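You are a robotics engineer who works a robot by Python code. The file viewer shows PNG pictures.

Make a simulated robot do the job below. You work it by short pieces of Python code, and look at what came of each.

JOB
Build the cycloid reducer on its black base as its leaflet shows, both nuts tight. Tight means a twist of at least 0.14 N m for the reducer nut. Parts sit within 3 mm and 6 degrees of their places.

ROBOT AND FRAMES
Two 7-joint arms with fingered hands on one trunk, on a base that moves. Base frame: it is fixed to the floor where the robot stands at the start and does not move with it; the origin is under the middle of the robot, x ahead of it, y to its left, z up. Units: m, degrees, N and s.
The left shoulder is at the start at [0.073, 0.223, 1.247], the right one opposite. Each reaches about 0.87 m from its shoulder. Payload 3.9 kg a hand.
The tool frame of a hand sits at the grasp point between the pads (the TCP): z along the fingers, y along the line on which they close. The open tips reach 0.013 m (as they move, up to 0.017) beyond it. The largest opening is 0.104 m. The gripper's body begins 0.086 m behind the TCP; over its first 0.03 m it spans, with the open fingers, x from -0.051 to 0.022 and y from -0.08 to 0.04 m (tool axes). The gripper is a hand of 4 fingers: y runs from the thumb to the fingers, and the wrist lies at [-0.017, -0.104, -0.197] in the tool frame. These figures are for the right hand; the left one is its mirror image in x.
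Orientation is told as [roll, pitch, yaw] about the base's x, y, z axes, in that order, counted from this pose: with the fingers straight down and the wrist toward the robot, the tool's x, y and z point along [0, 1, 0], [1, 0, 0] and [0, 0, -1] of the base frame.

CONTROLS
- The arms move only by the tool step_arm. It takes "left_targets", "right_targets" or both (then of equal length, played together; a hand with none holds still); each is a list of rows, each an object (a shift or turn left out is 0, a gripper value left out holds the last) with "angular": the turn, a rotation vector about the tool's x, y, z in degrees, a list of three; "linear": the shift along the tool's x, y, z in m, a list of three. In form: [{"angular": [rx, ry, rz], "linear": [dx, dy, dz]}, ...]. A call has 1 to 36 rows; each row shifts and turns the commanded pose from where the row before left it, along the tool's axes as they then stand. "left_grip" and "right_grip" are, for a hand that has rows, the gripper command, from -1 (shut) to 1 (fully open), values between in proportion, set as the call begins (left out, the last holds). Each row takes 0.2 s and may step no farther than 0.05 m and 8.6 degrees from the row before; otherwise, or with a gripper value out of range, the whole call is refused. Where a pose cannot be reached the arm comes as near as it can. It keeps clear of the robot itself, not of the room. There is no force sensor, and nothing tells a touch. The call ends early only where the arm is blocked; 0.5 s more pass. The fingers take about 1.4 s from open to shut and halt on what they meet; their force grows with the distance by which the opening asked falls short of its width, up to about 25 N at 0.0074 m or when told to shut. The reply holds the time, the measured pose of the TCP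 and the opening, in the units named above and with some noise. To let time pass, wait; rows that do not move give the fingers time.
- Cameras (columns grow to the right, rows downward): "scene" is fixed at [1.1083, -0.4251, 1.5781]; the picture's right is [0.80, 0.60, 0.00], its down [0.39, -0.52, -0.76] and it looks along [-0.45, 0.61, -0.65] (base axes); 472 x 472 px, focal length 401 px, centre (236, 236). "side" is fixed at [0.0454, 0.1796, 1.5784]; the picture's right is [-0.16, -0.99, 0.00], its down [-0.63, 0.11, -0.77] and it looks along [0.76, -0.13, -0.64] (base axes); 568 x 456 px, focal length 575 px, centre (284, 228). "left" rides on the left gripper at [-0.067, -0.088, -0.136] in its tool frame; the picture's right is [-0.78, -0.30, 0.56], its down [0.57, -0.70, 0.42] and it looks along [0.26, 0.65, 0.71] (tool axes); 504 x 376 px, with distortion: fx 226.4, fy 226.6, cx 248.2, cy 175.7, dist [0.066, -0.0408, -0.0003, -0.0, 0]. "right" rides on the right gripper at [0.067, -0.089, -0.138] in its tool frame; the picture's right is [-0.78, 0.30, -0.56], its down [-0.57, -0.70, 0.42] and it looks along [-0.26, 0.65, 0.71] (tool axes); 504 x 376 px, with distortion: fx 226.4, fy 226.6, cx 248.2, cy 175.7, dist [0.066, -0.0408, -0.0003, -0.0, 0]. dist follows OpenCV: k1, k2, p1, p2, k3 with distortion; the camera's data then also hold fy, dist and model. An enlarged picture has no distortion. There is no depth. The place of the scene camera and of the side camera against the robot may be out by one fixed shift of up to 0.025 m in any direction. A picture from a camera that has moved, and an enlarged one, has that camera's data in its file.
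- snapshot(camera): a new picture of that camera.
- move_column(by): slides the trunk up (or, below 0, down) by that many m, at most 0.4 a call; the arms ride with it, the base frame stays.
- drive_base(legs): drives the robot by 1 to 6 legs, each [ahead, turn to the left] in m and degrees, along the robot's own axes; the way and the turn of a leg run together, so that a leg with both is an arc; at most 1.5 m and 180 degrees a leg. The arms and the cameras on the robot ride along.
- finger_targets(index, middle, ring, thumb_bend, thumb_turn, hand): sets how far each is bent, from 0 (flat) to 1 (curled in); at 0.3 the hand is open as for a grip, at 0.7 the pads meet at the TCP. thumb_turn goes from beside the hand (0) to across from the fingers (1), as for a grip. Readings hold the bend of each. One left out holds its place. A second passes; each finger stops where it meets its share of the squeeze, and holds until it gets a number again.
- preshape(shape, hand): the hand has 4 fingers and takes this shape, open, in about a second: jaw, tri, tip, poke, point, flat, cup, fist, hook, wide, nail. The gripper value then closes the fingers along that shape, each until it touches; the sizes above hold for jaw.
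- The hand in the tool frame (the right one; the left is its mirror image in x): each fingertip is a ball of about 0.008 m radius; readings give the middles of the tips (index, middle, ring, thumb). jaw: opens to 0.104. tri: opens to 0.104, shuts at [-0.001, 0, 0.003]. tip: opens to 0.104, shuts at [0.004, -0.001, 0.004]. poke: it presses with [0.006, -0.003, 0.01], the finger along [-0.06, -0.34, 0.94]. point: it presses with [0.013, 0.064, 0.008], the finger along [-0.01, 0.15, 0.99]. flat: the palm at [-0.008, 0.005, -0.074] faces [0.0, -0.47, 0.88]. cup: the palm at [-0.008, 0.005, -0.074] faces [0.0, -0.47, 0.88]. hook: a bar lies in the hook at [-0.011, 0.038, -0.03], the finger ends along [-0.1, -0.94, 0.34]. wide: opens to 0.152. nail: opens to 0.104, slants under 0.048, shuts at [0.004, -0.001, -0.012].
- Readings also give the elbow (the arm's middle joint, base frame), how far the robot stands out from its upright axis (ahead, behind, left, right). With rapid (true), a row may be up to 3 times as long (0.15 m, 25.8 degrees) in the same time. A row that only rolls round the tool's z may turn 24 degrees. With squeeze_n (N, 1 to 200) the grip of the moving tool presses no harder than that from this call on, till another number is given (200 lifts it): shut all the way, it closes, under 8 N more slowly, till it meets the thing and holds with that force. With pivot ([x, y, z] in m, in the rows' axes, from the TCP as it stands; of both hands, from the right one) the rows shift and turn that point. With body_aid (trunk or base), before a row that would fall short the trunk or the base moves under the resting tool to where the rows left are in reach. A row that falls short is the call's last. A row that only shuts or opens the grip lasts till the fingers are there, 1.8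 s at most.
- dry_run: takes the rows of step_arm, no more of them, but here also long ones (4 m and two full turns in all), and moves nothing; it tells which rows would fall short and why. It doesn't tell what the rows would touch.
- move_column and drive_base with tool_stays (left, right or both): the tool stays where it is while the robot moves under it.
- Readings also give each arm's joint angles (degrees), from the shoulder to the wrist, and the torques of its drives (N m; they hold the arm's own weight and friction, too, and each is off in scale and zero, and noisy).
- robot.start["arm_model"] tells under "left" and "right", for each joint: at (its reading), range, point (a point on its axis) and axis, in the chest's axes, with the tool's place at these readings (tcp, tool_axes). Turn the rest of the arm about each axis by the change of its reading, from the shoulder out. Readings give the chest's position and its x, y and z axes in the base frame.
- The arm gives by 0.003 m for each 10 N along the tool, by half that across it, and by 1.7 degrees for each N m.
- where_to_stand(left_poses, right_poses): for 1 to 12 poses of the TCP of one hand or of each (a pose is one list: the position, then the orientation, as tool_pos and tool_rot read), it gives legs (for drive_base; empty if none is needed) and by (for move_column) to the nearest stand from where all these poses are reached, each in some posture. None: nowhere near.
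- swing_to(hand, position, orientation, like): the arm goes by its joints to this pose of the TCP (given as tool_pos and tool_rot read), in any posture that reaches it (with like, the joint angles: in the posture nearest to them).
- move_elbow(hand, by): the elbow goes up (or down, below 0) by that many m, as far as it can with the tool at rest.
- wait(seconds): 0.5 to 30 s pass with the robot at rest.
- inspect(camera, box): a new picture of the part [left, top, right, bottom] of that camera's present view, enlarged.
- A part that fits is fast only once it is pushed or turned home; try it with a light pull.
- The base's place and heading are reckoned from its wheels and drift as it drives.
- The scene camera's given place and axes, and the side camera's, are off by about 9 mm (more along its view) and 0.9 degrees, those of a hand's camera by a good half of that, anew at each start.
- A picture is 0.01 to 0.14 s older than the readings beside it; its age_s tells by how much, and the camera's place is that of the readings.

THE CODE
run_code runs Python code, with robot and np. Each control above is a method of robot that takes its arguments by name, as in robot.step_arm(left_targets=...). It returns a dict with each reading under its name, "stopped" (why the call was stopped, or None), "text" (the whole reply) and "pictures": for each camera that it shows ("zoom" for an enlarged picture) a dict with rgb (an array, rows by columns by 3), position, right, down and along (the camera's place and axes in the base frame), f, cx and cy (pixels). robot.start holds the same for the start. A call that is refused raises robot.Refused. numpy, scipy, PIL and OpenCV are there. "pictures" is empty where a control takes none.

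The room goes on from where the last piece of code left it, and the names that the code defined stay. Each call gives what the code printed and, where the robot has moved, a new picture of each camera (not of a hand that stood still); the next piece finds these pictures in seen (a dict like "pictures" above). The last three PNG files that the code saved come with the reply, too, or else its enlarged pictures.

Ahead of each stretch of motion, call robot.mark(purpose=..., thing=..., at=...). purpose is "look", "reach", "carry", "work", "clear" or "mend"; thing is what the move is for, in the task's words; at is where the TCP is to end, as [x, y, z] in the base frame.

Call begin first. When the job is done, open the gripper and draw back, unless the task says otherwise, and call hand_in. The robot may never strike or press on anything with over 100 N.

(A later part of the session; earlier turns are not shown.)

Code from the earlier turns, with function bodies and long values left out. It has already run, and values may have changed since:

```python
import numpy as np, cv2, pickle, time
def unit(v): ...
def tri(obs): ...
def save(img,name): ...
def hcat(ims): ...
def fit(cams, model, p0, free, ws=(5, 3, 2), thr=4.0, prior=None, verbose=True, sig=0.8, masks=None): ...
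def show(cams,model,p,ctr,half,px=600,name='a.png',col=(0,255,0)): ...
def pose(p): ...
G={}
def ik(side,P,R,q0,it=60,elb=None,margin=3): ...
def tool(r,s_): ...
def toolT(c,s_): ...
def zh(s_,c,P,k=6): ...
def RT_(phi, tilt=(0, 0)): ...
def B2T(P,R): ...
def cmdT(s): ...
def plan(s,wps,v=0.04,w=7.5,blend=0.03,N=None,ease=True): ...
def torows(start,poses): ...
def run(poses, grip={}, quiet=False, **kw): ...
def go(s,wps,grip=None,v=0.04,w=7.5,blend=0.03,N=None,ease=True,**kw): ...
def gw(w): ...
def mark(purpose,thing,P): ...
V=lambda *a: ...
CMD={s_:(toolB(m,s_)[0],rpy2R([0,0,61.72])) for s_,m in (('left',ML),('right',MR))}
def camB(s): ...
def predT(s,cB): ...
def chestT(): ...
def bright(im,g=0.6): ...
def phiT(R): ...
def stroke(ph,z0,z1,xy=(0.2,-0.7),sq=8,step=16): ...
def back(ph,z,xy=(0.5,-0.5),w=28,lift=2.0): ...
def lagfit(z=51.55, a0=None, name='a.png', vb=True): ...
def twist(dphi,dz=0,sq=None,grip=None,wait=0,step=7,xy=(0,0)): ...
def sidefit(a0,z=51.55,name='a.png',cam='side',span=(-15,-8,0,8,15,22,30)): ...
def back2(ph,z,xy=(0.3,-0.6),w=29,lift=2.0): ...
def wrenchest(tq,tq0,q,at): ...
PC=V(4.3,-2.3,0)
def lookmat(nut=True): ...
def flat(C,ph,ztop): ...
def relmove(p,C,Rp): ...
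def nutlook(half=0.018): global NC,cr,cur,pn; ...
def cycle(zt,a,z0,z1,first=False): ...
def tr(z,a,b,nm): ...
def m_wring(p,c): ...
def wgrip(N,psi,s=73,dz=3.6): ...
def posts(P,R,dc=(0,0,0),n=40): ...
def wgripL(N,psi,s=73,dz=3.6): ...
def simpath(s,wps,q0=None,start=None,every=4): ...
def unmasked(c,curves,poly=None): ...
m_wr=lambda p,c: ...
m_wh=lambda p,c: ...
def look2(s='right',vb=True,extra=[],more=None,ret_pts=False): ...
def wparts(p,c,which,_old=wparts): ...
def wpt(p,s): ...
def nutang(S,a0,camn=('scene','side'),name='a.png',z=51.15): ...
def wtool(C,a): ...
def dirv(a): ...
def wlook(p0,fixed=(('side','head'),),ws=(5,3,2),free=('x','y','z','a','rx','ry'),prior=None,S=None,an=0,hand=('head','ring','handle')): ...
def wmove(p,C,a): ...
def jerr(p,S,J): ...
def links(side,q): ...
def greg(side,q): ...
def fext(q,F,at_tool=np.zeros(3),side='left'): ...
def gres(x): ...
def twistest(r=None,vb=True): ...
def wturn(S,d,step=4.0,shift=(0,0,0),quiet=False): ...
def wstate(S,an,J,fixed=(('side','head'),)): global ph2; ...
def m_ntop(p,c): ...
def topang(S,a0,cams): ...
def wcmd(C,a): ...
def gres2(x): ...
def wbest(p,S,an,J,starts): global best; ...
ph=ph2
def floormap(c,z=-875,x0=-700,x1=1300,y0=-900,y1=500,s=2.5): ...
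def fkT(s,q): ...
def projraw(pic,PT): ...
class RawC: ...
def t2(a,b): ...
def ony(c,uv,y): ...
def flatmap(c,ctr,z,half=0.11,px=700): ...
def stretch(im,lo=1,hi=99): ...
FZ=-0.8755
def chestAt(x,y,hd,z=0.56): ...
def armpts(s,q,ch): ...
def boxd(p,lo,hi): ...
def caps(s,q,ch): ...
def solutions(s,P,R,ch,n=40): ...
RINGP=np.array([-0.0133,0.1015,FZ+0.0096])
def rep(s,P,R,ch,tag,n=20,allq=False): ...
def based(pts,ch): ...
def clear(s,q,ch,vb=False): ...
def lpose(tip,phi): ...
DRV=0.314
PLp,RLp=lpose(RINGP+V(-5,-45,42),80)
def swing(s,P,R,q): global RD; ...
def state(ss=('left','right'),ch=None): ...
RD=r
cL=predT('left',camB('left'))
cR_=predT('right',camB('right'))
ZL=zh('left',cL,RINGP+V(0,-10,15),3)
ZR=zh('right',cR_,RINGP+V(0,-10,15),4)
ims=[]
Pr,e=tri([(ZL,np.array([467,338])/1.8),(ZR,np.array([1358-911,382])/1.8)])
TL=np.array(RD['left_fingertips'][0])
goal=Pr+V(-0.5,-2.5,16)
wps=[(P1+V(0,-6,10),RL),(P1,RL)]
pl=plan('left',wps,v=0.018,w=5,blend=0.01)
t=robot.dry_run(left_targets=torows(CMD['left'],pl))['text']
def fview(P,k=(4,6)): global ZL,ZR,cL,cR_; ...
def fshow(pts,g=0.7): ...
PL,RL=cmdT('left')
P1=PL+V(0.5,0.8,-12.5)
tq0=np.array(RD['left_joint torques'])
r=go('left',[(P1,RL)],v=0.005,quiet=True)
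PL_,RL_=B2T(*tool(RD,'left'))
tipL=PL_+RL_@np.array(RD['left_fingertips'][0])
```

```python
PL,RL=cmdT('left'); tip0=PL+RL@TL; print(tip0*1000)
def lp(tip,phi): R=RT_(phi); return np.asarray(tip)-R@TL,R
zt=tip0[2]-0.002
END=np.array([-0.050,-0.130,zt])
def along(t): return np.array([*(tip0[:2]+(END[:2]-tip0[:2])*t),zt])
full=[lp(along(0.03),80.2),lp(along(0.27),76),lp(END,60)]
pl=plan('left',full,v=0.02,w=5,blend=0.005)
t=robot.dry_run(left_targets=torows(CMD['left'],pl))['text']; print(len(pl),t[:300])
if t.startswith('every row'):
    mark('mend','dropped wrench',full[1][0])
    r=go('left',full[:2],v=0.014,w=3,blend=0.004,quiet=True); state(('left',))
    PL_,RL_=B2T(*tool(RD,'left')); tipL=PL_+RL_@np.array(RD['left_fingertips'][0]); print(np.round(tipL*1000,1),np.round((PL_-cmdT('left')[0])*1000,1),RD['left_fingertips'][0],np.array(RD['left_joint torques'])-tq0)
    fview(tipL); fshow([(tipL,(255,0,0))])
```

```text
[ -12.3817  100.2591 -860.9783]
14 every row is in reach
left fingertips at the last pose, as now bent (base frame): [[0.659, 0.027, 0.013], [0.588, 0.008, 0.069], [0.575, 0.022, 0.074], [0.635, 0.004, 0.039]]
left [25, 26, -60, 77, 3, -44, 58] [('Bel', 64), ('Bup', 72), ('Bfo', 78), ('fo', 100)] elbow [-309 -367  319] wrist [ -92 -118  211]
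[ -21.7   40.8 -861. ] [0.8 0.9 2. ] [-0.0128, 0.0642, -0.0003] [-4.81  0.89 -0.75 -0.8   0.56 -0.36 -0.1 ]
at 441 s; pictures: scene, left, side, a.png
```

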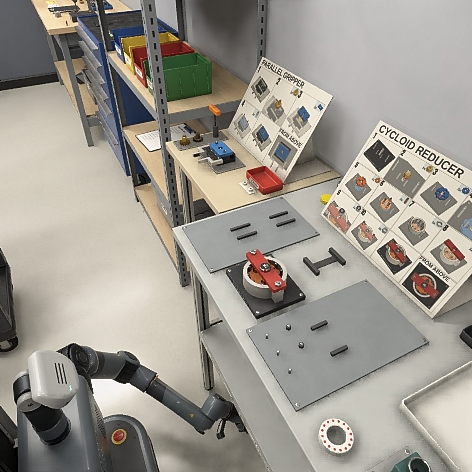

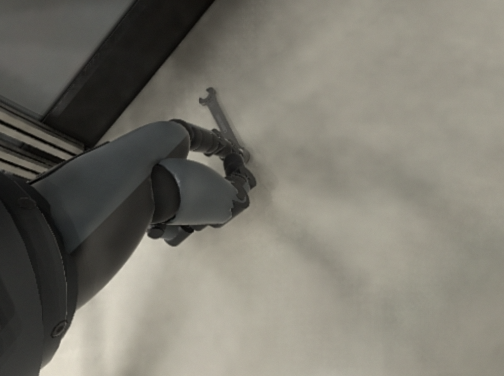

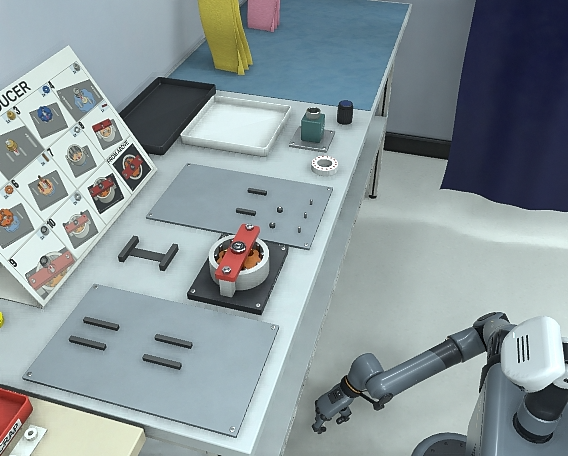

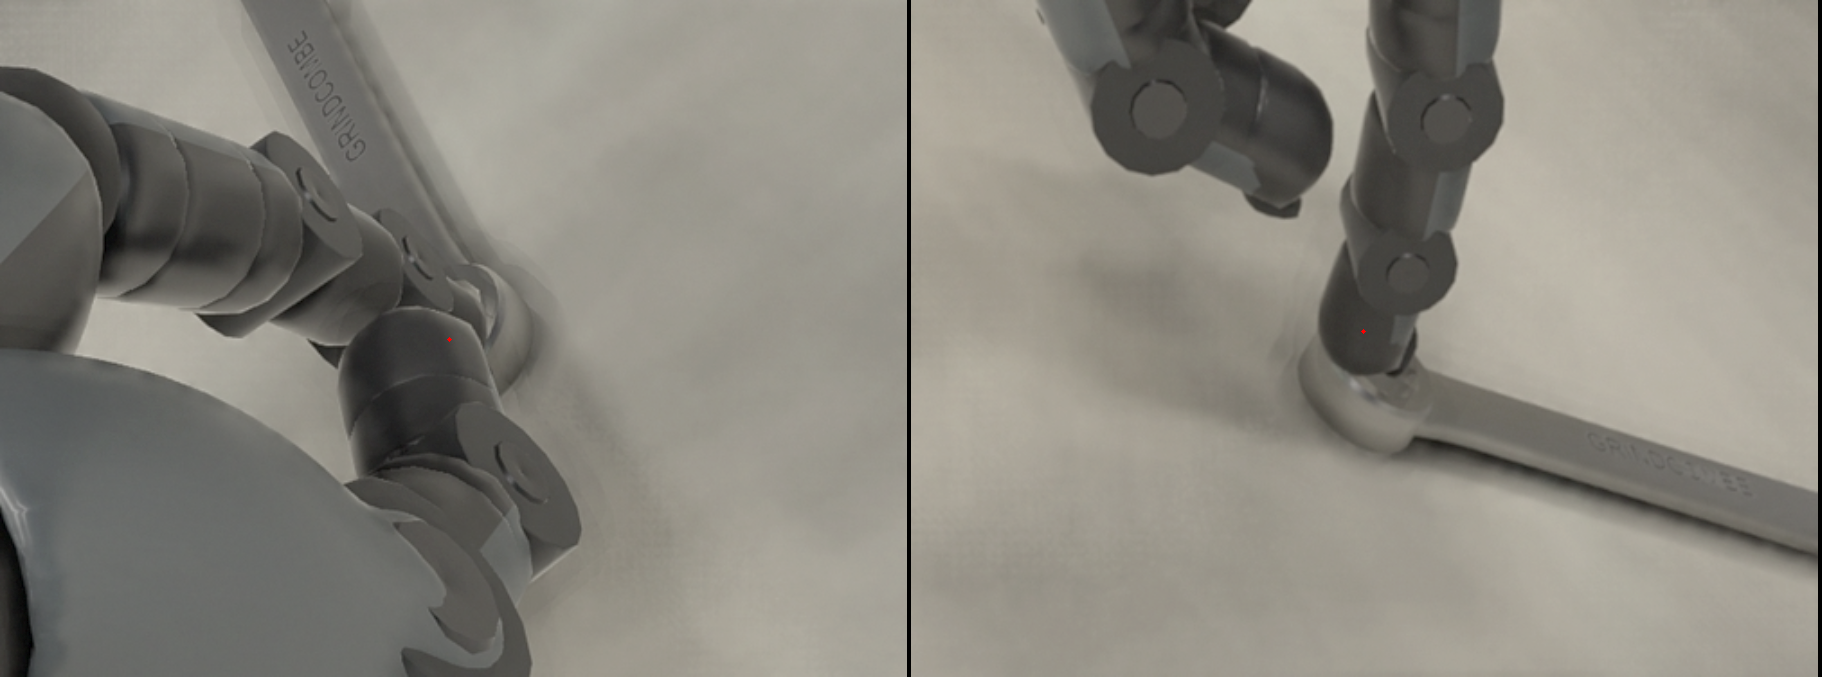

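```python
mark('mend','dropped wrench',full[2][0])
r=go('left',[lp(END+V(0,0,-0.5),60)],v=0.018,w=3,quiet=True); state(('left',))
PL_,RL_=B2T(*tool(RD,'left')); tipL=PL_+RL_@np.array(RD['left_fingertips'][0]); print(np.round(tipL*1000,1),np.round((PL_-cmdT('left')[0])*1000,1),RD['left_fingertips'][0])
WM=np.array([*(tipL+dirv(80)*0.078)[:2],FZ+0.005])
fview(WM,(2,2)); fshow([(tipL,(255,0,0)),(WM,(0,255,0))])
```

```text
left [33, 55, -95, 104, -16, -37, 90] [('Bwr', 57), ('Bfo', 66), ('Bha', 92), ('wr', 130)] elbow [-423 -362  407] wrist [-158 -262  208]
[ -49.7 -129.2 -863.5] [ 0.1 -0.5  0.4] [-0.0126, 0.0637, 0.0]
at 444 s; pictures: scene, left, side, a.png
```

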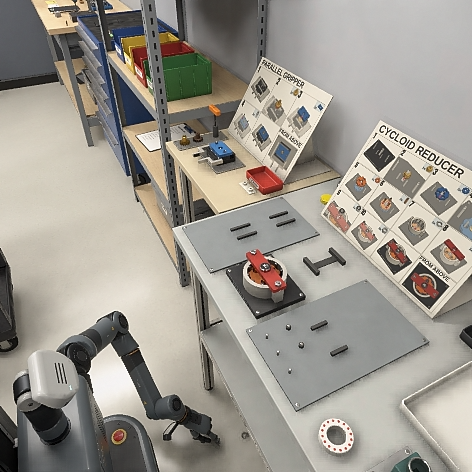

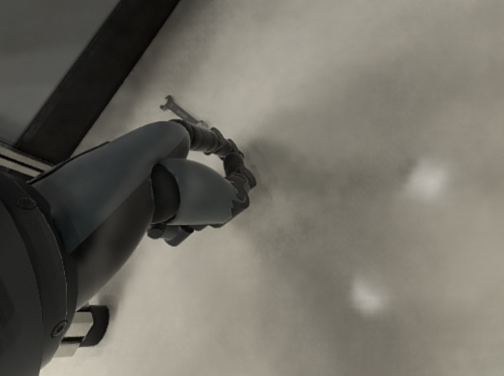

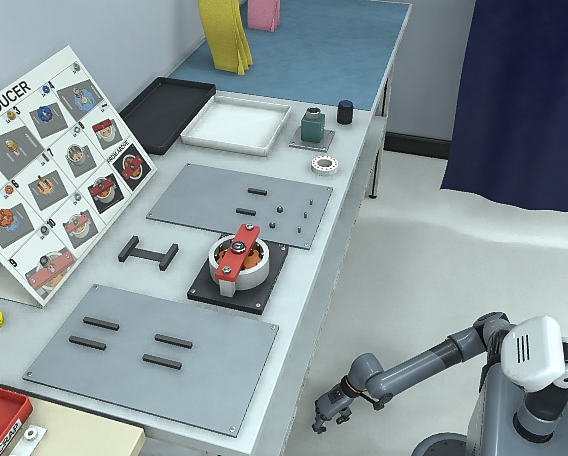

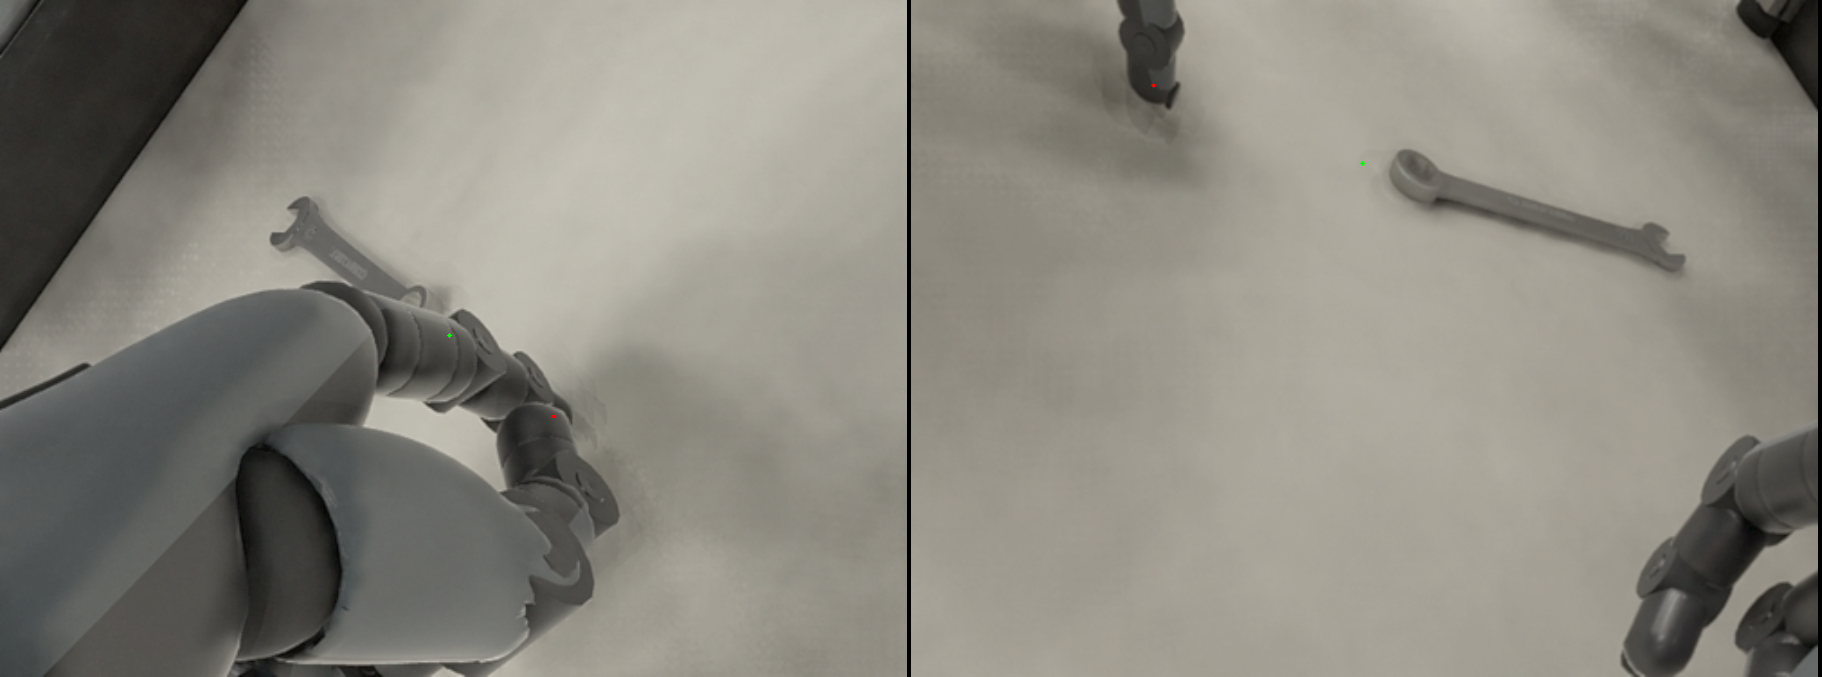

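```python
ringN=ZR.onz(np.array([1415-911,166])/1.8,FZ+0.011); headN=ZR.onz(np.array([1662-911,247])/1.8,FZ+0.006)
print(ringN*1000,headN*1000,np.linalg.norm(ringN-headN))
WA=np.degrees(np.arctan2(*(headN-ringN)[1::-1])); WM=ringN+dirv(WA)*0.078; WM[2]=FZ-0.003; print(WA,WM*1000)
chn=chestT(); print(chn[0]*1000)
for by in (-595,-540,-500,-460):
    ch=chestAt(chn[0][0]*1000+(by-chn[0][1]*1000)*0.04,by,87.8)
    for phi in (WA+90,WA+78):
        rep('right',WM,RT_(phi),ch,(by,round(phi)),n=30)
print(PC)
```

```text
[ -31.9974  -31.7808 -864.5   ] [  -6.2185  114.5422 -869.5   ] 0.14866060509224993
80.00829622747895 [ -18.4639   45.0361 -878.5   ]
[  -0.1676 -592.115  -318.9842]
right (-595, 170) none
right (-595, 158) none
right (-540, 170) none
right (-540, 158) 20 [44, 7, -57, 45, 71, -39, -45] el 49 elbow [ 220 -258  361] wrist [ 85  21 194]
right (-500, 170) 23 [42, 8, -52, 29, -88, 45, 94] el 42 elbow [ 229 -223  356] wrist [ 87  43 194]
right (-500, 158) 22 [37, 15, -62, 63, 61, -37, -31] el 54 elbow [ 265 -242  343] wrist [ 85  21 194]
right (-460, 170) 20 [33, 13, -48, 46, -102, 46, 105] Bup 43 elbow [ 264 -215  332] wrist [ 87  43 194]
right (-460, 158) 20 [34, 21, -68, 74, 54, -35, -19] el 48 elbow [ 299 -217  338] wrist [ 85  21 194]
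[ 0.0043 -0.0023  0.    ]
at 444 s; pictures: none, as the robot has not moved
```

```python
ZR6=zh('right',cR_,ringN,6)
PL,RL=cmdT('left'); tipc=PL+RL@TL
g=ringN+dirv(80)*0.0005
wps=[lp(tipc+V(3,15,16),62),lp(np.array([g[0],g[1]-0.004,-0.846]),70),lp(np.array([g[0],g[1],-0.852]),70),lp(np.array([g[0],g[1],-0.8622]),70)]
pl=plan('left',wps,v=0.022,w=4,blend=0.004)
print(np.round([(B2T(*q)[0]+B2T(*q)[1]@TL)*1000 for q in pl],1))
t=robot.dry_run(left_targets=torows(CMD['left'],pl))['text']; print(len(pl),t[:60])
if t.startswith('every row'):
    mark('mend','dropped wrench',wps[-1][0]); r=run({'left':pl},quiet=True); state(('left',))
    PL_,RL_=B2T(*tool(RD,'left')); tipL=PL_+RL_@np.array(RD['left_fingertips'][0]); print(np.round(tipL*1000,1),np.round((PL_-cmdT('left')[0])*1000,1),RD['left_fingertips'][0])
    fview(tipL); fshow([(tipL,(255,0,0)),(ringN,(0,255,0))])
```

```text
[[ -48.9 -124.7 -857.8]
 [ -46.6 -113.3 -847.7]
 [ -42.9  -93.7 -847.1]
 [ -39.2  -74.2 -846.7]
 [ -35.5  -54.7 -846.4]
 [ -32.2  -35.8 -846.7]
 [ -31.9  -31.3 -857.4]
 [ -31.9  -31.3 -862.2]]
8 every row is in reach
left fingertips at the last pose, as n
left [40, 45, -92, 92, 0, -40, 89] [('fo', 96), ('wr', 106), ('ha', 116), ('Bfo', 119)] elbow [-377 -319  397] wrist [-119 -177  213]
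[ -30.9  -29.6 -858.5] [0.1 1.3 2.1] [-0.0134, 0.0633, -0.0024]
at 446 s; pictures: scene, left, side, a.png
```

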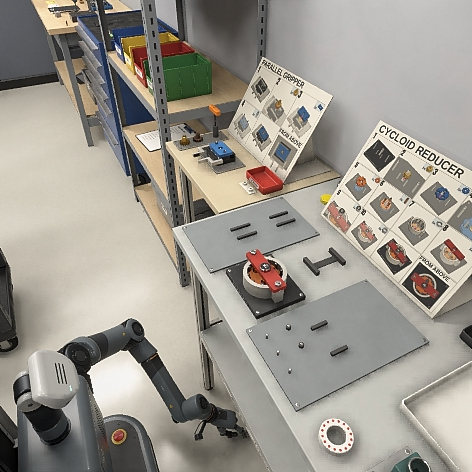

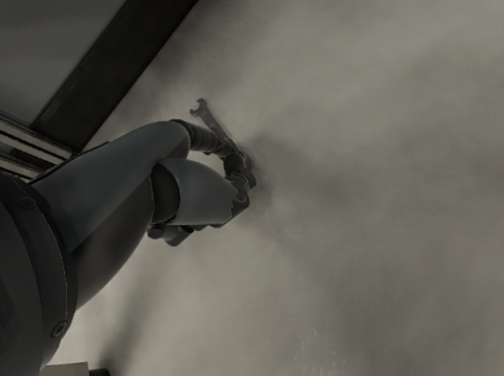

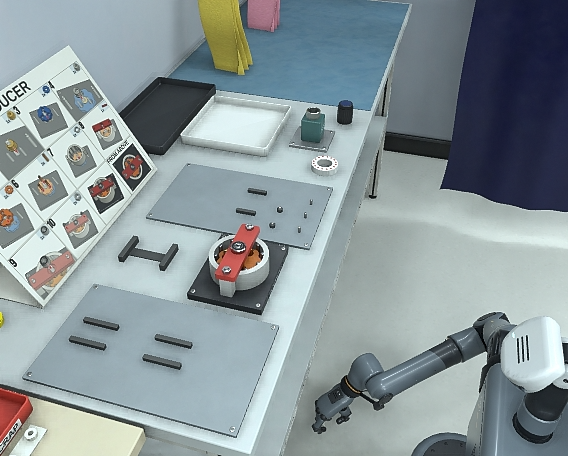

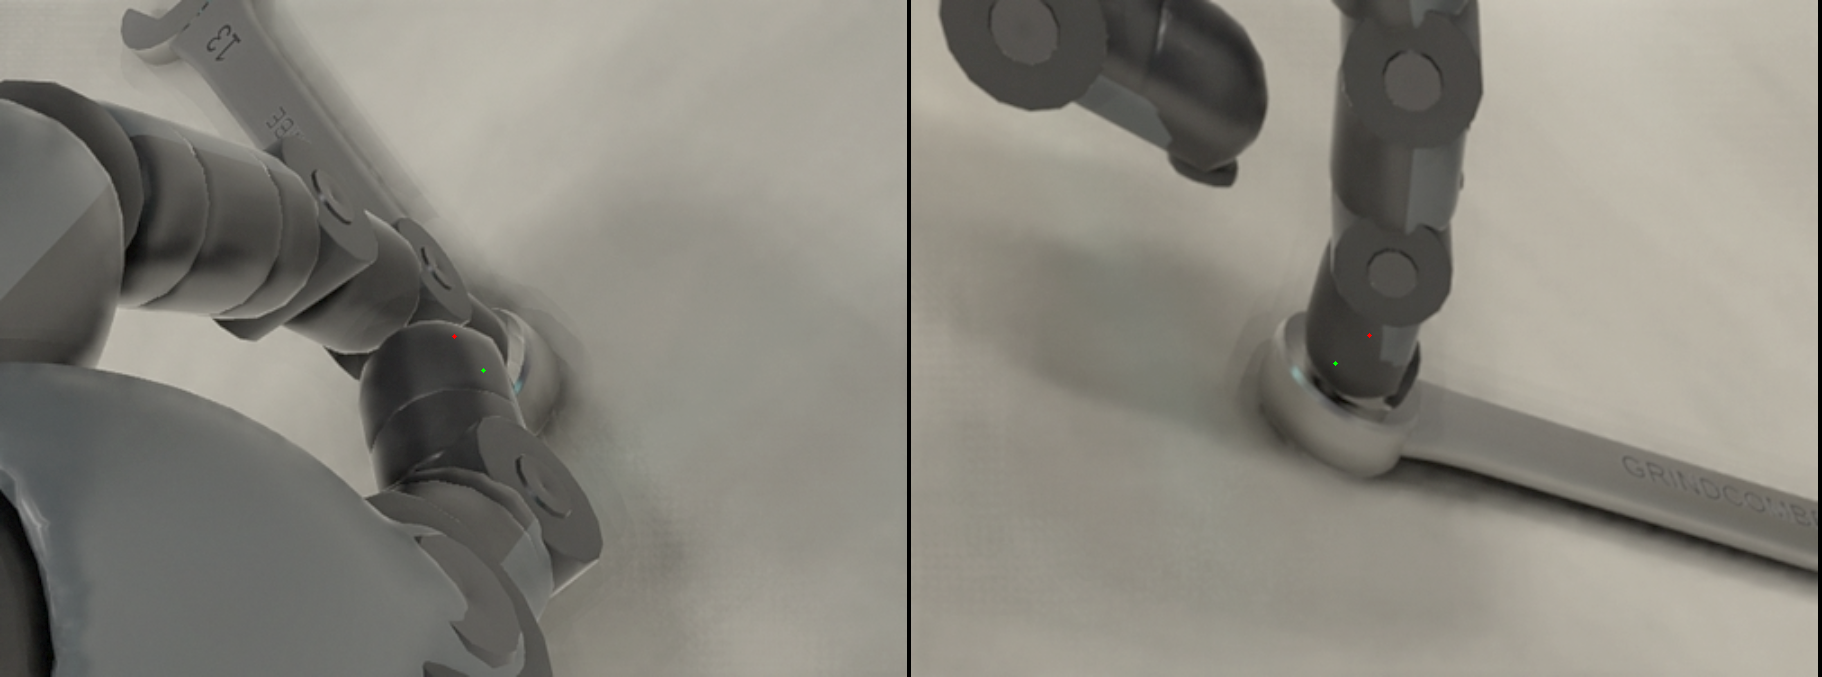

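```python
w=lp(np.array([-0.049,-0.128,-0.8620]),63)
mark('mend','dropped wrench',w[0])
r=go('left',[w],v=0.011,w=3,quiet=True); state(('left',))
PL_,RL_=B2T(*tool(RD,'left')); tipL=PL_+RL_@np.array(RD['left_fingertips'][0]); print(np.round(tipL*1000,1),np.round((PL_-cmdT('left')[0])*1000,1),RD['left_fingertips'][0])
WM=np.array([*(tipL+dirv(80)*0.078)[:2],FZ+0.005])
fview(WM,(2,2)); fshow([(tipL,(255,0,0)),(WM,(0,255,0))])
```

```text
left [36, 55, -98, 104, -15, -40, 94] [('Bwr', 53), ('Bfo', 63), ('Bha', 90), ('wr', 132)] elbow [-421 -353  412] wrist [-153 -263  212]
[ -48.4 -128.9 -860.5] [ 0.2 -0.   1.9] [-0.0134, 0.0619, -0.0002]
at 449 s; pictures: scene, left, side, a.png
```

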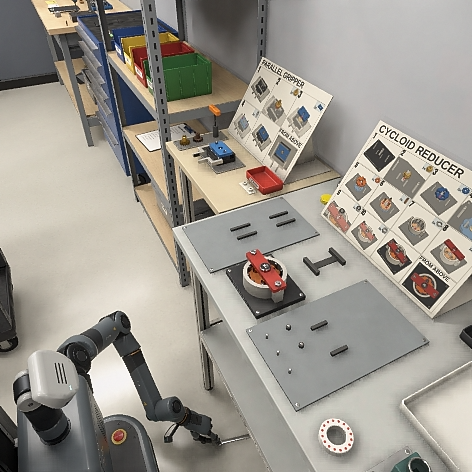

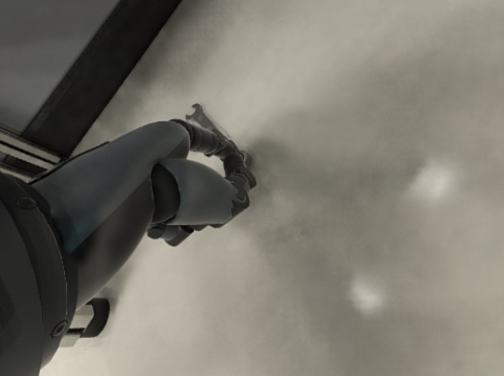

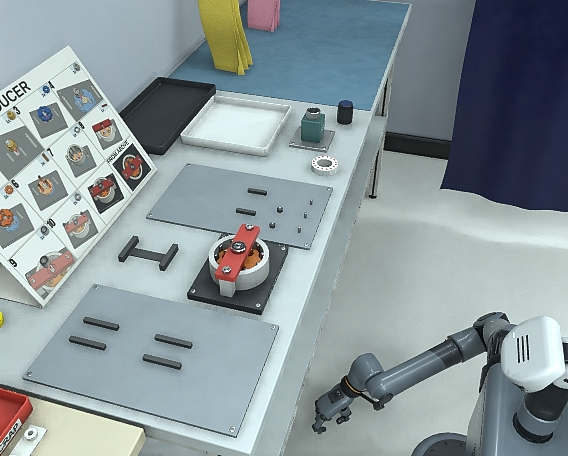

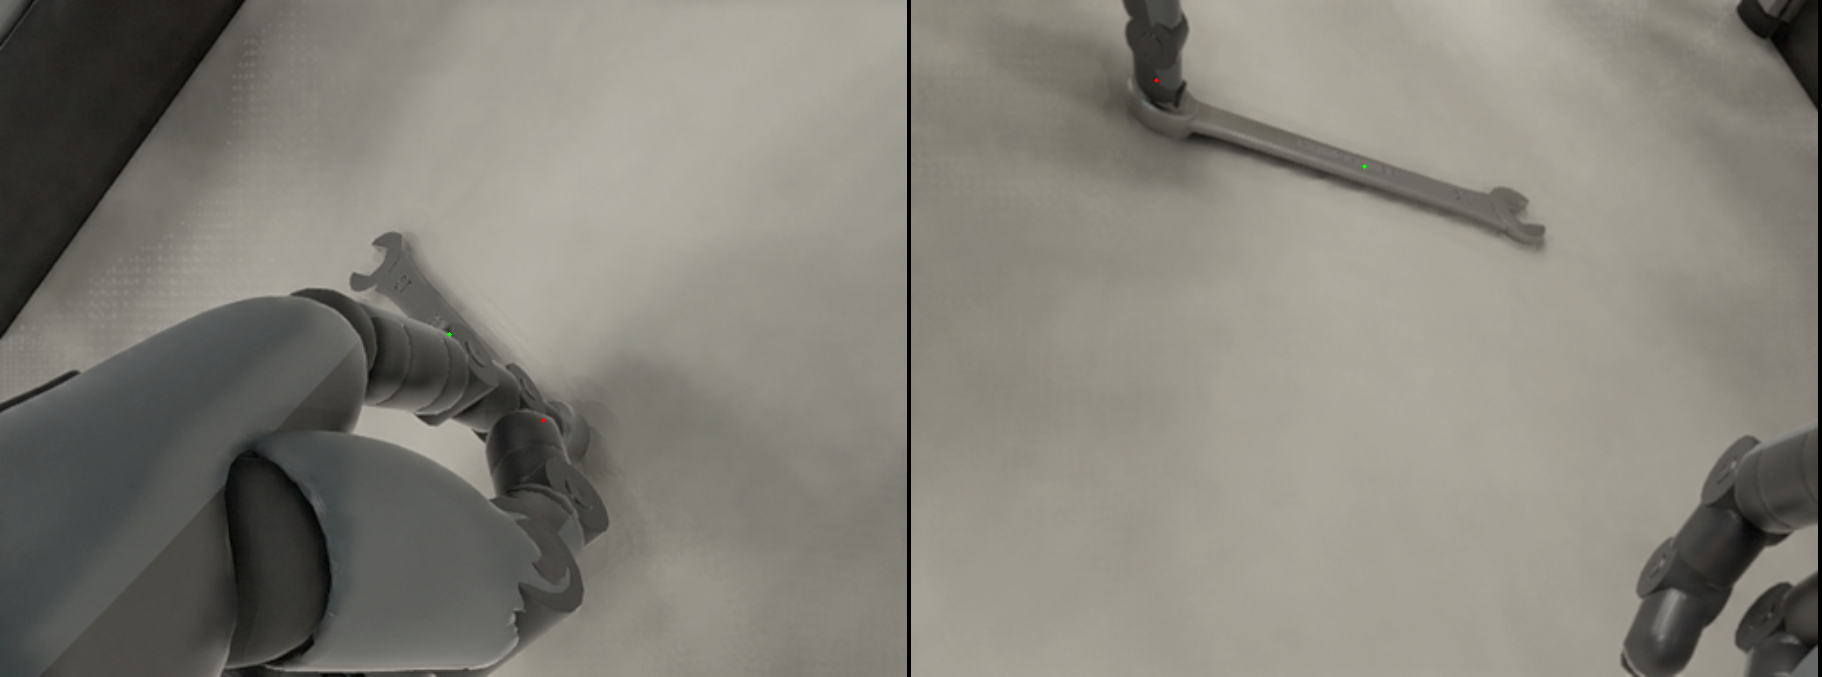

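```python
PL,RL=cmdT('left')
WA=80.0; WM=np.array([-0.0484,-0.1285,FZ])+dirv(WA)*0.0785
PHI=WA+82
def rp(C,phi,z): R=RT_(phi); P=np.array([C[0],C[1],0])-R@np.array([0.0045,-0.0013,0]); P[2]=z; return P,R
wl=[(PL+V(0,0,22),RL),(np.array([-0.245,-0.205,FZ+0.05]),RT_(58))]
wr=[rp(WM+V(25,-8,0),PHI-3,FZ+0.036),rp(WM,PHI,FZ+0.016)]
pl=plan('left',wl,v=0.025,w=4,blend=0.015); pr=plan('right',wr,v=0.028,w=5,blend=0.015,N=12)
print(len(pl),len(pr))
print(robot.dry_run(left_targets=torows(CMD['left'],pl))['text'][:60]); print(robot.dry_run(right_targets=torows(CMD['right'],pr))['text'][:200])
chn=chestT(); cp,cR=chn
for s,pp_ in (('left',pl),('right',pr)):
    q=np.array(RD[s+'_joint angles'])
    for i,x in enumerate(pp_):
        P,R=B2T(*x); q,e=ik(s,cR.T@(P-cp),cR.T@R,q); cc=clear(s,q,chn); k=min(cc,key=cc.get)
        if i%2 or i==len(pp_)-1: print(s,np.round((P-[0,0,FZ])*1000).astype(int),np.round(q).astype(int).tolist(),k,cc[k],np.round((armpts(s,q,chn)[2][3]-[0,0,FZ])*1000).astype(int))
rep('right',*wr[-1],chn,'all',n=30,allq=True)
```

```text
9 13
every row is in reach
left fingertips at the last pose, as n
every row is in reach
right fingertips at the last pose, as now bent (base frame): [[0.686, 0.105, 0.027], [0.719, 0.1, 0.062], [0.735, 0.111, 0.07], [0.728, 0.077, 0.029]]
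left [-101 -180   36] [37, 59, -98, 109, -14, -40, 93] Bwr 54 [-434 -355  429]
left [-150 -188   41] [34, 67, -97, 111, -19, -33, 95] Bwr 69 [-462 -378  455]
left [-199 -197   45] [30, 75, -94, 111, -26, -24, 98] ha 67 [-483 -405  480]
left [-239 -204   49] [24, 81, -88, 109, -35, -17, 103] ha 63 [-495 -429  496]
left [-245 -205   50] [23, 81, -86, 109, -36, -15, 104] ha 64 [-497 -433  498]
right [ 200 -134   79] [3, 52, -40, 112, 38, -42, 3] wr 93 [ 439 -503  366]
right [ 151 -115   69] [11, 46, -46, 107, 40, -43, -2] wr 80 [ 417 -465  351]
right [102 -97  59] [18, 40, -51, 100, 44, -43, -7] wr 73 [ 389 -426  342]
right [ 53 -78  49] [26, 33, -56, 91, 49, -43, -14] wr 73 [ 355 -387  339]
right [  4 -60  39] [33, 25, -59, 80, 56, -43, -23] wr 80 [ 312 -350  343]
right [-30 -48  20] [38, 17, -61, 68, 62, -41, -31] Bup 68 [ 270 -328  347]
right [-35 -47  16] [39, 16, -62, 65, 64, -41, -33] Bup 64 [ 262 -325  348]
right all 23 [44, 19, -71, 66, 70, -35, -29] fo 78 elbow [ 271 -308  367] wrist [ 70 -63 213]
right all 23 [77, 14, -135, 65, 60, 11, 38] fo 18 elbow [ 218 -234  483] wrist [ 70 -63 213]
right all 23 [26, -2, -29, 61, 40, -57, -50] Bup -28 elbow [ 192 -377  310] wrist [ 70 -63 213]
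at 449 s; pictures: scene, side
```

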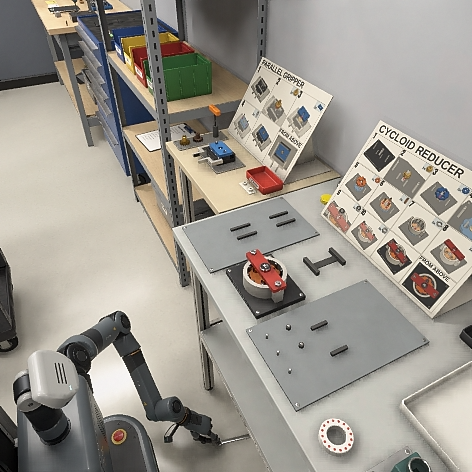

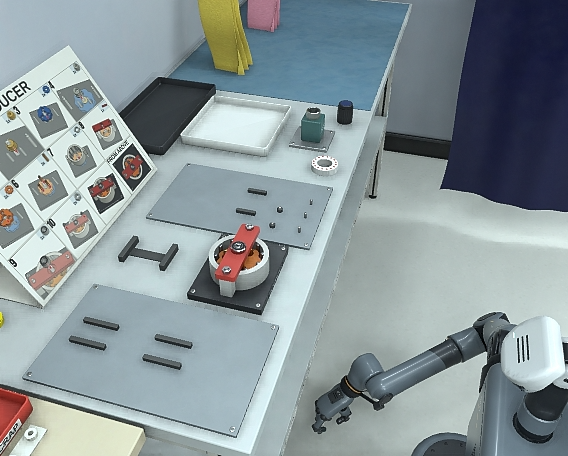

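```python
mark('mend','dropped wrench',wr[-1][0])
pl2=pl+[pl[-1]]*(len(pr)-len(pl))
r=run({'left':pl2,'right':pr},{'right':gw(27)},quiet=True); state()
PR_,RR_=B2T(*tool(RD,'right')); tp=np.array(RD['right_fingertips'])@RR_.T+PR_; print(RD['right_fingertips'],RD['right_width'],np.round((PR_-cmdT('right')[0])*1000,1))
fview(WM+V(0,0,10),(4,2)); fshow([(tp[[0,3]],(255,0,0)),([WM+V(0,0,6)+dirv(WA)*t for t in np.arange(-0.078,0.08,0.0130)],(0,255,0))])
```

```text
left [24, 82, -87, 109, -37, -16, 105] [('ha', 64), ('wr', 112), ('Bwr', 126), ('Bfo', 136)] elbow [-497 -432  499] wrist [-314 -286  247]
right [39, 16, -61, 66, 63, -42, -33] [('Bup', 64), ('Bel', 65), ('fo', 87), ('Bfo', 101)] elbow [ 264 -325  345] wrist [ 72 -61 213]
[[0.0095, 0.0202, -0.0115], [-0.0109, -0.0025, -0.0455], [-0.0301, -0.0067, -0.0532], [0.0015, -0.0218, -0.0142]] 0.0269 [ 2.8  0.4 -0.3]
at 452 s; pictures: scene, right, left, side, a.png
```

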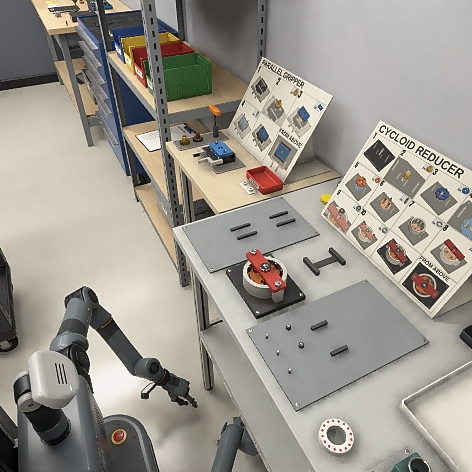

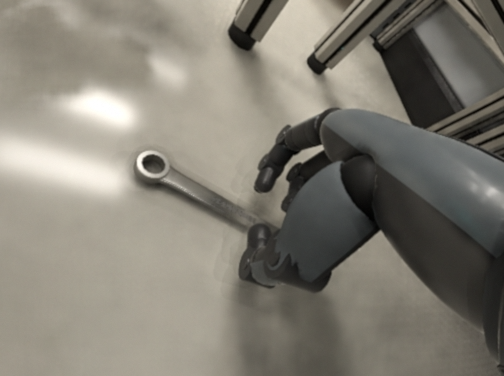

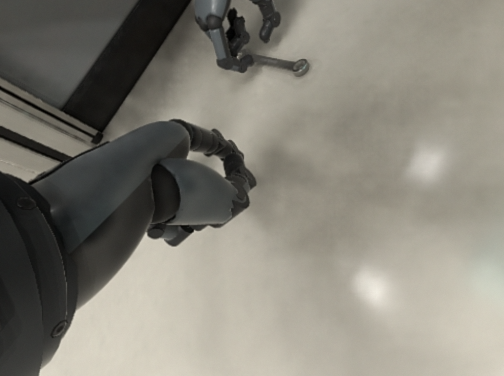

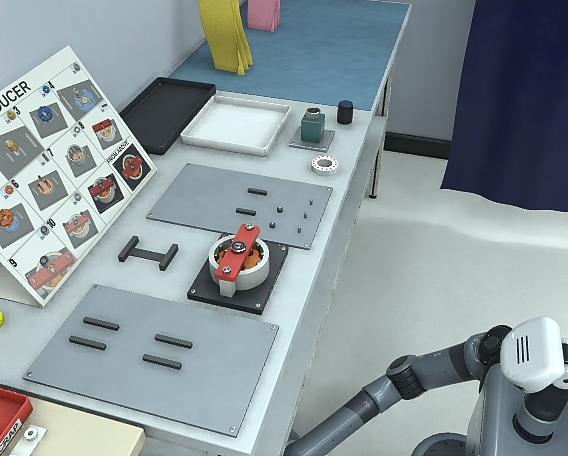

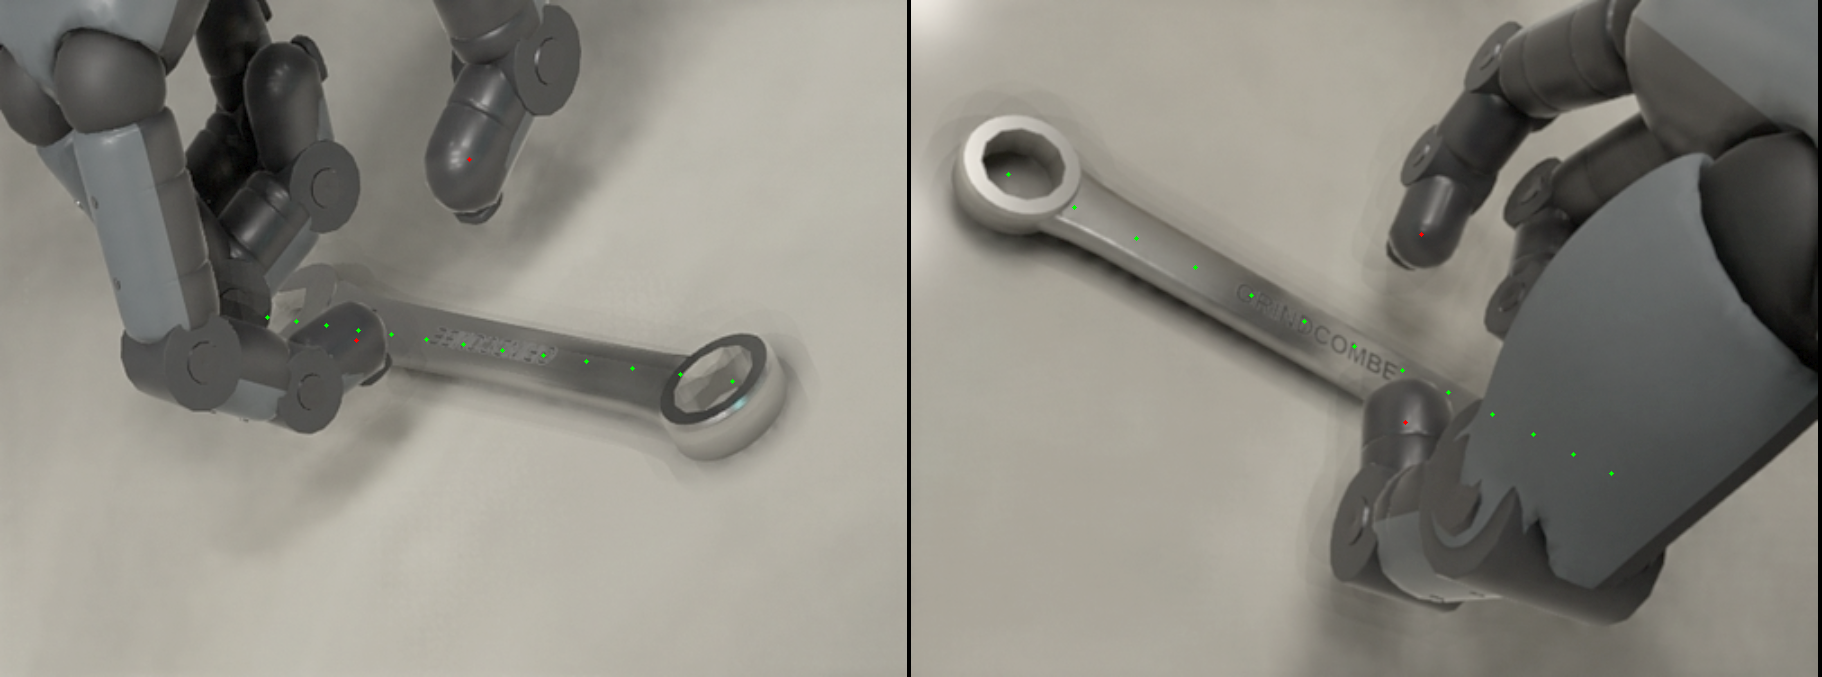

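```python
hc=WM+dirv(WA)*0.073
p0=dict(G['wrench'],**{k:ph[k] for k in ph if k not in ('x','y','z','a','rx','ry','spans')}); p0.update(x=hc[0]*1000,y=hc[1]*1000,z=FZ*1000+2.4+1.0,a=WA,rx=0.0,ry=0.0,spans=((85,128),))
print(pose(dict(p0,rx=1.0))[1]@np.array([-1.,0,0]),pose(dict(p0,ry=1.0))[1]@np.array([-1.,0,0]))
cams=[zh('right',cR_,wpt(p0,148),6),zh('right',cR_,wpt(p0,106),4),zh('left',cL,wpt(p0,148),6),zh('left',cL,wpt(p0,106),6)]
K_={id(c):k for c,k in zip(cams,('ring','handle','ring','handle'))}
md=lambda p,c: wparts(p,c,(K_[id(c)],))
p0.update(rx=-0.9)
pr_=fit(cams[:2],md,p0,['x','y','z','a'],ws=(12,8,5,3,2),thr=2.5)
pb_=fit(cams,md,pr_,['x','y','z','a'],ws=(8,5,3,2),thr=2.5)
save(hcat([bright(show([c],md,pr_,wpt(pr_,148 if K_[id(c)]=='ring' else 106),0.026,450,None),0.8) for c in cams]),'a.png')
for p_ in (pr_,pb_): print('ring',np.round(wpt(p_,151.56)*1000,1),'grip',np.round(wpt(p_,73)*1000,1))
Pt,Rt=toolT(cR_,'right'); print(Pt*1000,np.round(Rt[:,2],3),cmdT('right')[0]*1000)
```

```text
[-0.1736 -0.9847 -0.0172] [-0.1736 -0.9848  0.003 ]
{'x': -23.64, 'y': 20.47, 'z': -877.9, 'a': 79.33} n [37, 24] med 0.4 in 0.72
{'x': -23.48, 'y': 20.47, 'z': -877.69, 'a': 79.31} n [38, 24, 18, 26] med 0.48 in 0.7
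ring [ -51.7 -128.4 -875.6] grip [ -37.2  -51.3 -876.8]
ring [ -51.6 -128.4 -875.4] grip [ -37.   -51.3 -876.6]
[ -32.282   -45.589  -860.7403] [ 0.004 -0.003 -1.   ] [ -34.6144  -46.5111 -859.5   ]
at 452 s; pictures: a.png
```

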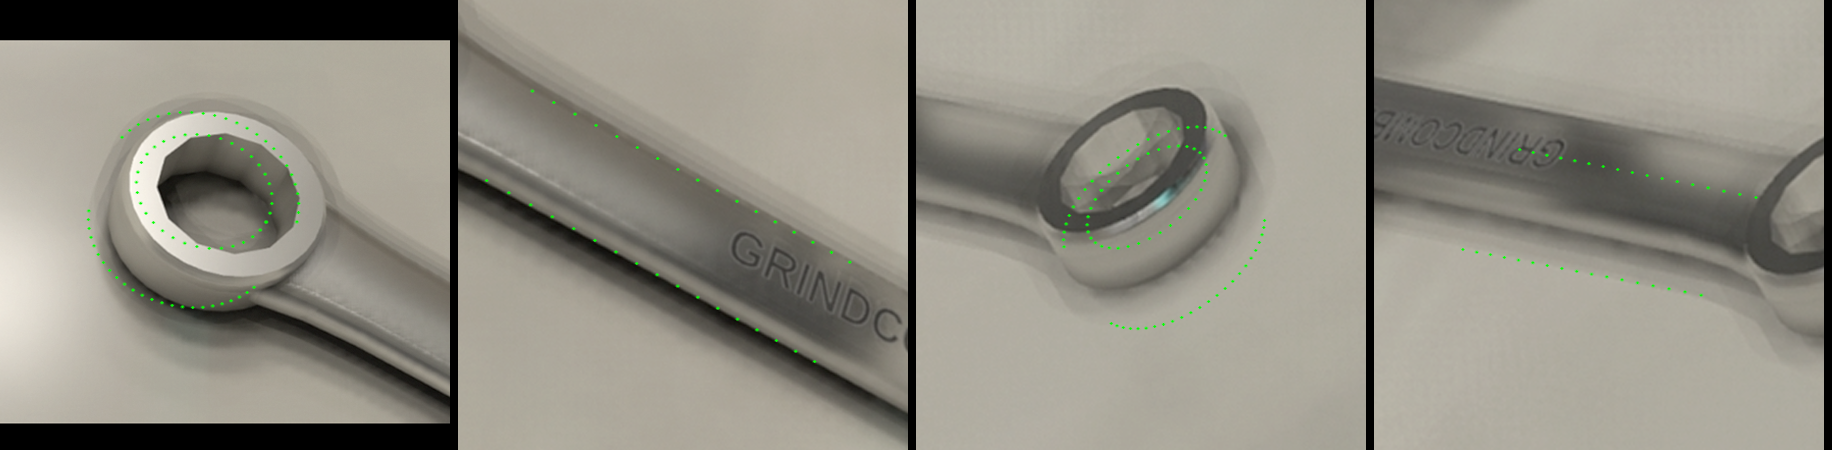

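```python
Pr,e=tri([(ZL,np.array([714,378])/1.8),(ZR,np.array([1022-911,164])/1.8)]); print(np.round(Pr*1000,1),e*1000)
def fromring(Pr,a):
    h=Pr+dirv(a)*0.15156+V(0,0,-4.8-2.4); return dict(p0,x=h[0]*1000,y=h[1]*1000,z=h[2]*1000,a=a,rx=-0.9)
outs=[]
for a_ in (79,80,81):
    outs.append(fit(cams,md,fromring(Pr,a_),['x','y','z','a'],ws=(5,3,2),thr=2.5))
pb_=outs[1]
pr_=fit(cams[:2],md,pb_,['x','y','z','a'],ws=(4,3,2),thr=2.5)
save(hcat([bright(show([c],md,pb_,wpt(pb_,148 if K_[id(c)]=='ring' else 106),0.026,450,None),0.8) for c in cams]),'a.png')
for p_ in (pr_,pb_): print('ring',np.round(wpt(p_,151.56)*1000,1),'grip',np.round(wpt(p_,73)*1000,1))
```

```text
[ -49.9 -126.5 -866.8] [0.197 0.197]
{'x': -19.07, 'y': 22.1, 'z': -873.64, 'a': 78.21} n [66, 27, 72, 29] med 0.52 in 0.69
{'x': -24.49, 'y': 23.12, 'z': -873.75, 'a': 80.28} n [70, 29, 73, 16] med 0.5 in 0.66
{'x': -24.49, 'y': 23.12, 'z': -873.76, 'a': 80.28} n [70, 29, 74, 15] med 0.5 in 0.65
{'x': -24.4, 'y': 23.07, 'z': -873.44, 'a': 80.33} n [77, 29] med 0.45 in 0.71
ring [ -49.9 -126.3 -871.1] grip [ -36.7  -48.9 -872.3]
ring [ -50.1 -126.2 -871.4] grip [ -36.8  -48.8 -872.6]
at 452 s; pictures: a.png
```

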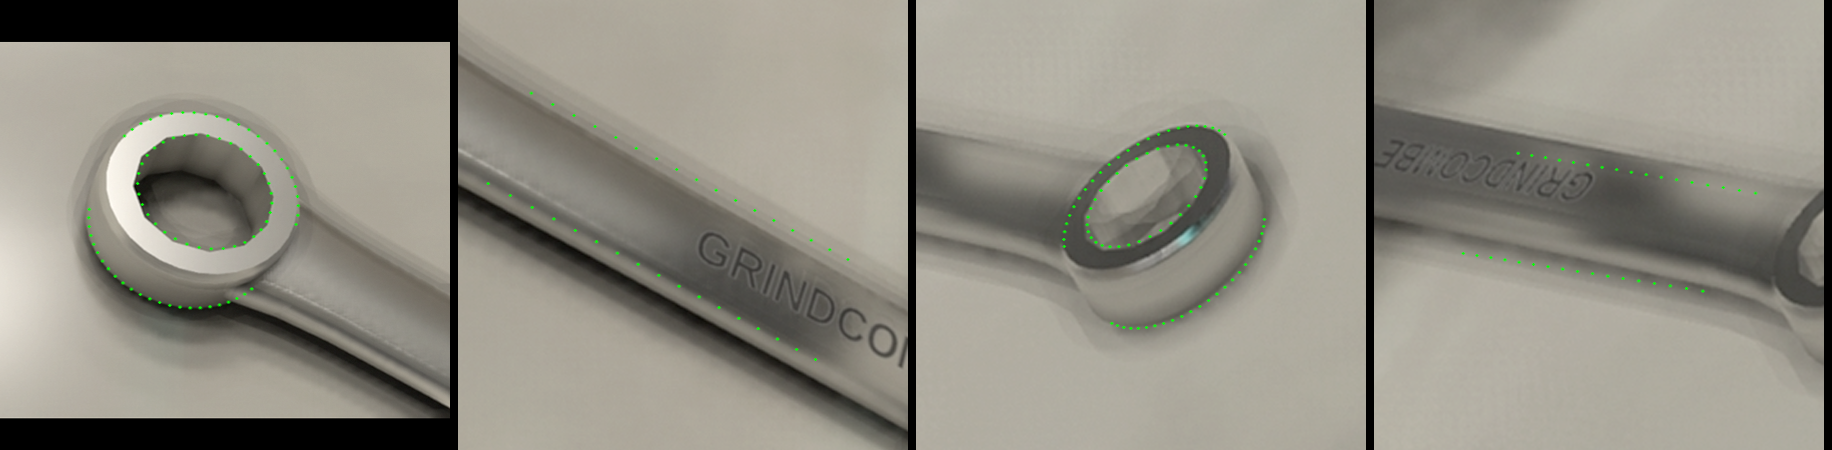

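```python
pw=fit(cams,md,outs[0],['x','y','z','a'],ws=(3,2),thr=2.5)
save(hcat([bright(show([c],md,pw,wpt(pw,148 if K_[id(c)]=='ring' else 106),0.026,450,None),0.8) for c in cams]),'a.png')
Cw,Rw=pose(pw); gp=Cw+Rw@V(-73,-1.39,0); print('grip',np.round(gp*1000,1),'ring',np.round(wpt(pw,151.56)*1000,1))
tp=np.array(RD['right_fingertips'])@Rt.T+Pt; mid=(tp[0]+tp[3])/2; print('tips',np.round(tp[[0,3]]*1000,1),'mid',np.round(mid*1000,1))
hdir=pw['a']-1.5; d=(gp-mid)*1000; print('along',d@dirv(hdir),'across',d@dirv(hdir+90),'tipline',np.degrees(np.arctan2(*(tp[0]-tp[3])[1::-1]))-hdir)
```

```text
{'x': -19.05, 'y': 22.1, 'z': -873.64, 'a': 78.2} n [65, 27, 71, 29] med 0.51 in 0.68
grip [ -32.6  -49.6 -872.5] ring [ -50.  -126.2 -871.3]
tips [[ -54.5  -48.4 -849.3]
 [ -12.   -53.7 -846.4]] mid [ -33.3  -51.  -847.9]
along 1.5099418743794524 across -0.2989111465657894 tipline 96.21872426782033
at 452 s; pictures: a.png
```

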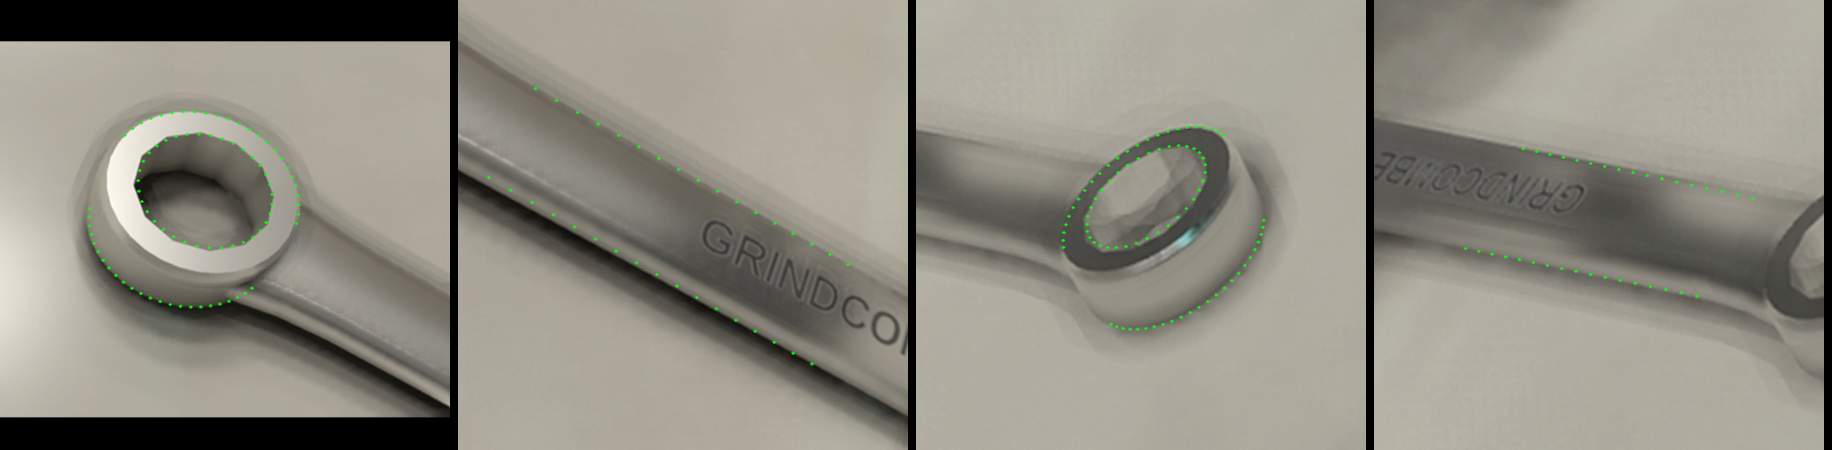

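```python
Zt=zh('left',cL,mid+V(0,0,-2),8)
u_=unit(np.r_[(tp[0]-tp[3])[:2],0]); px=900; half=0.040
xs=np.linspace(-half,half,px); U,Zg=np.meshgrid(xs,-xs[px//4:px*3//4+100])
Pg=mid+U[...,None]*(-u_)+Zg[...,None]*np.array([0,0,1.])
uv=Zt.proj(Pg.reshape(-1,3)).reshape(U.shape+(2,)).astype(np.float32)
im=bright(cv2.remap(Zt.img,uv[...,0],uv[...,1],cv2.INTER_CUBIC),0.6).copy()
for z in range(-20,11,5):
    y=int((half*1000-z)/(2*half*1000)*px)-px//4; cv2.line(im,(0,y),(px,y),(0,200,0),1); cv2.putText(im,str(z),(2,y-2),0,0.5,(255,255,0),1)
for t_ in tp[[0,3]]:
    x=int((half+(t_-mid)@(-u_))/(2*half)*px); y=int((half-(t_-mid)[2])/(2*half)*px)-px//4; cv2.circle(im,(x,y),3,(255,0,0),-1)
Zr=zh('right',cR_,mid,4)
save(hcat([im,bright(cv2.resize(Zr.img,None,fx=1.5,fy=1.5),0.6)]),'a.png')
```

```text
at 452 s; pictures: a.png
```

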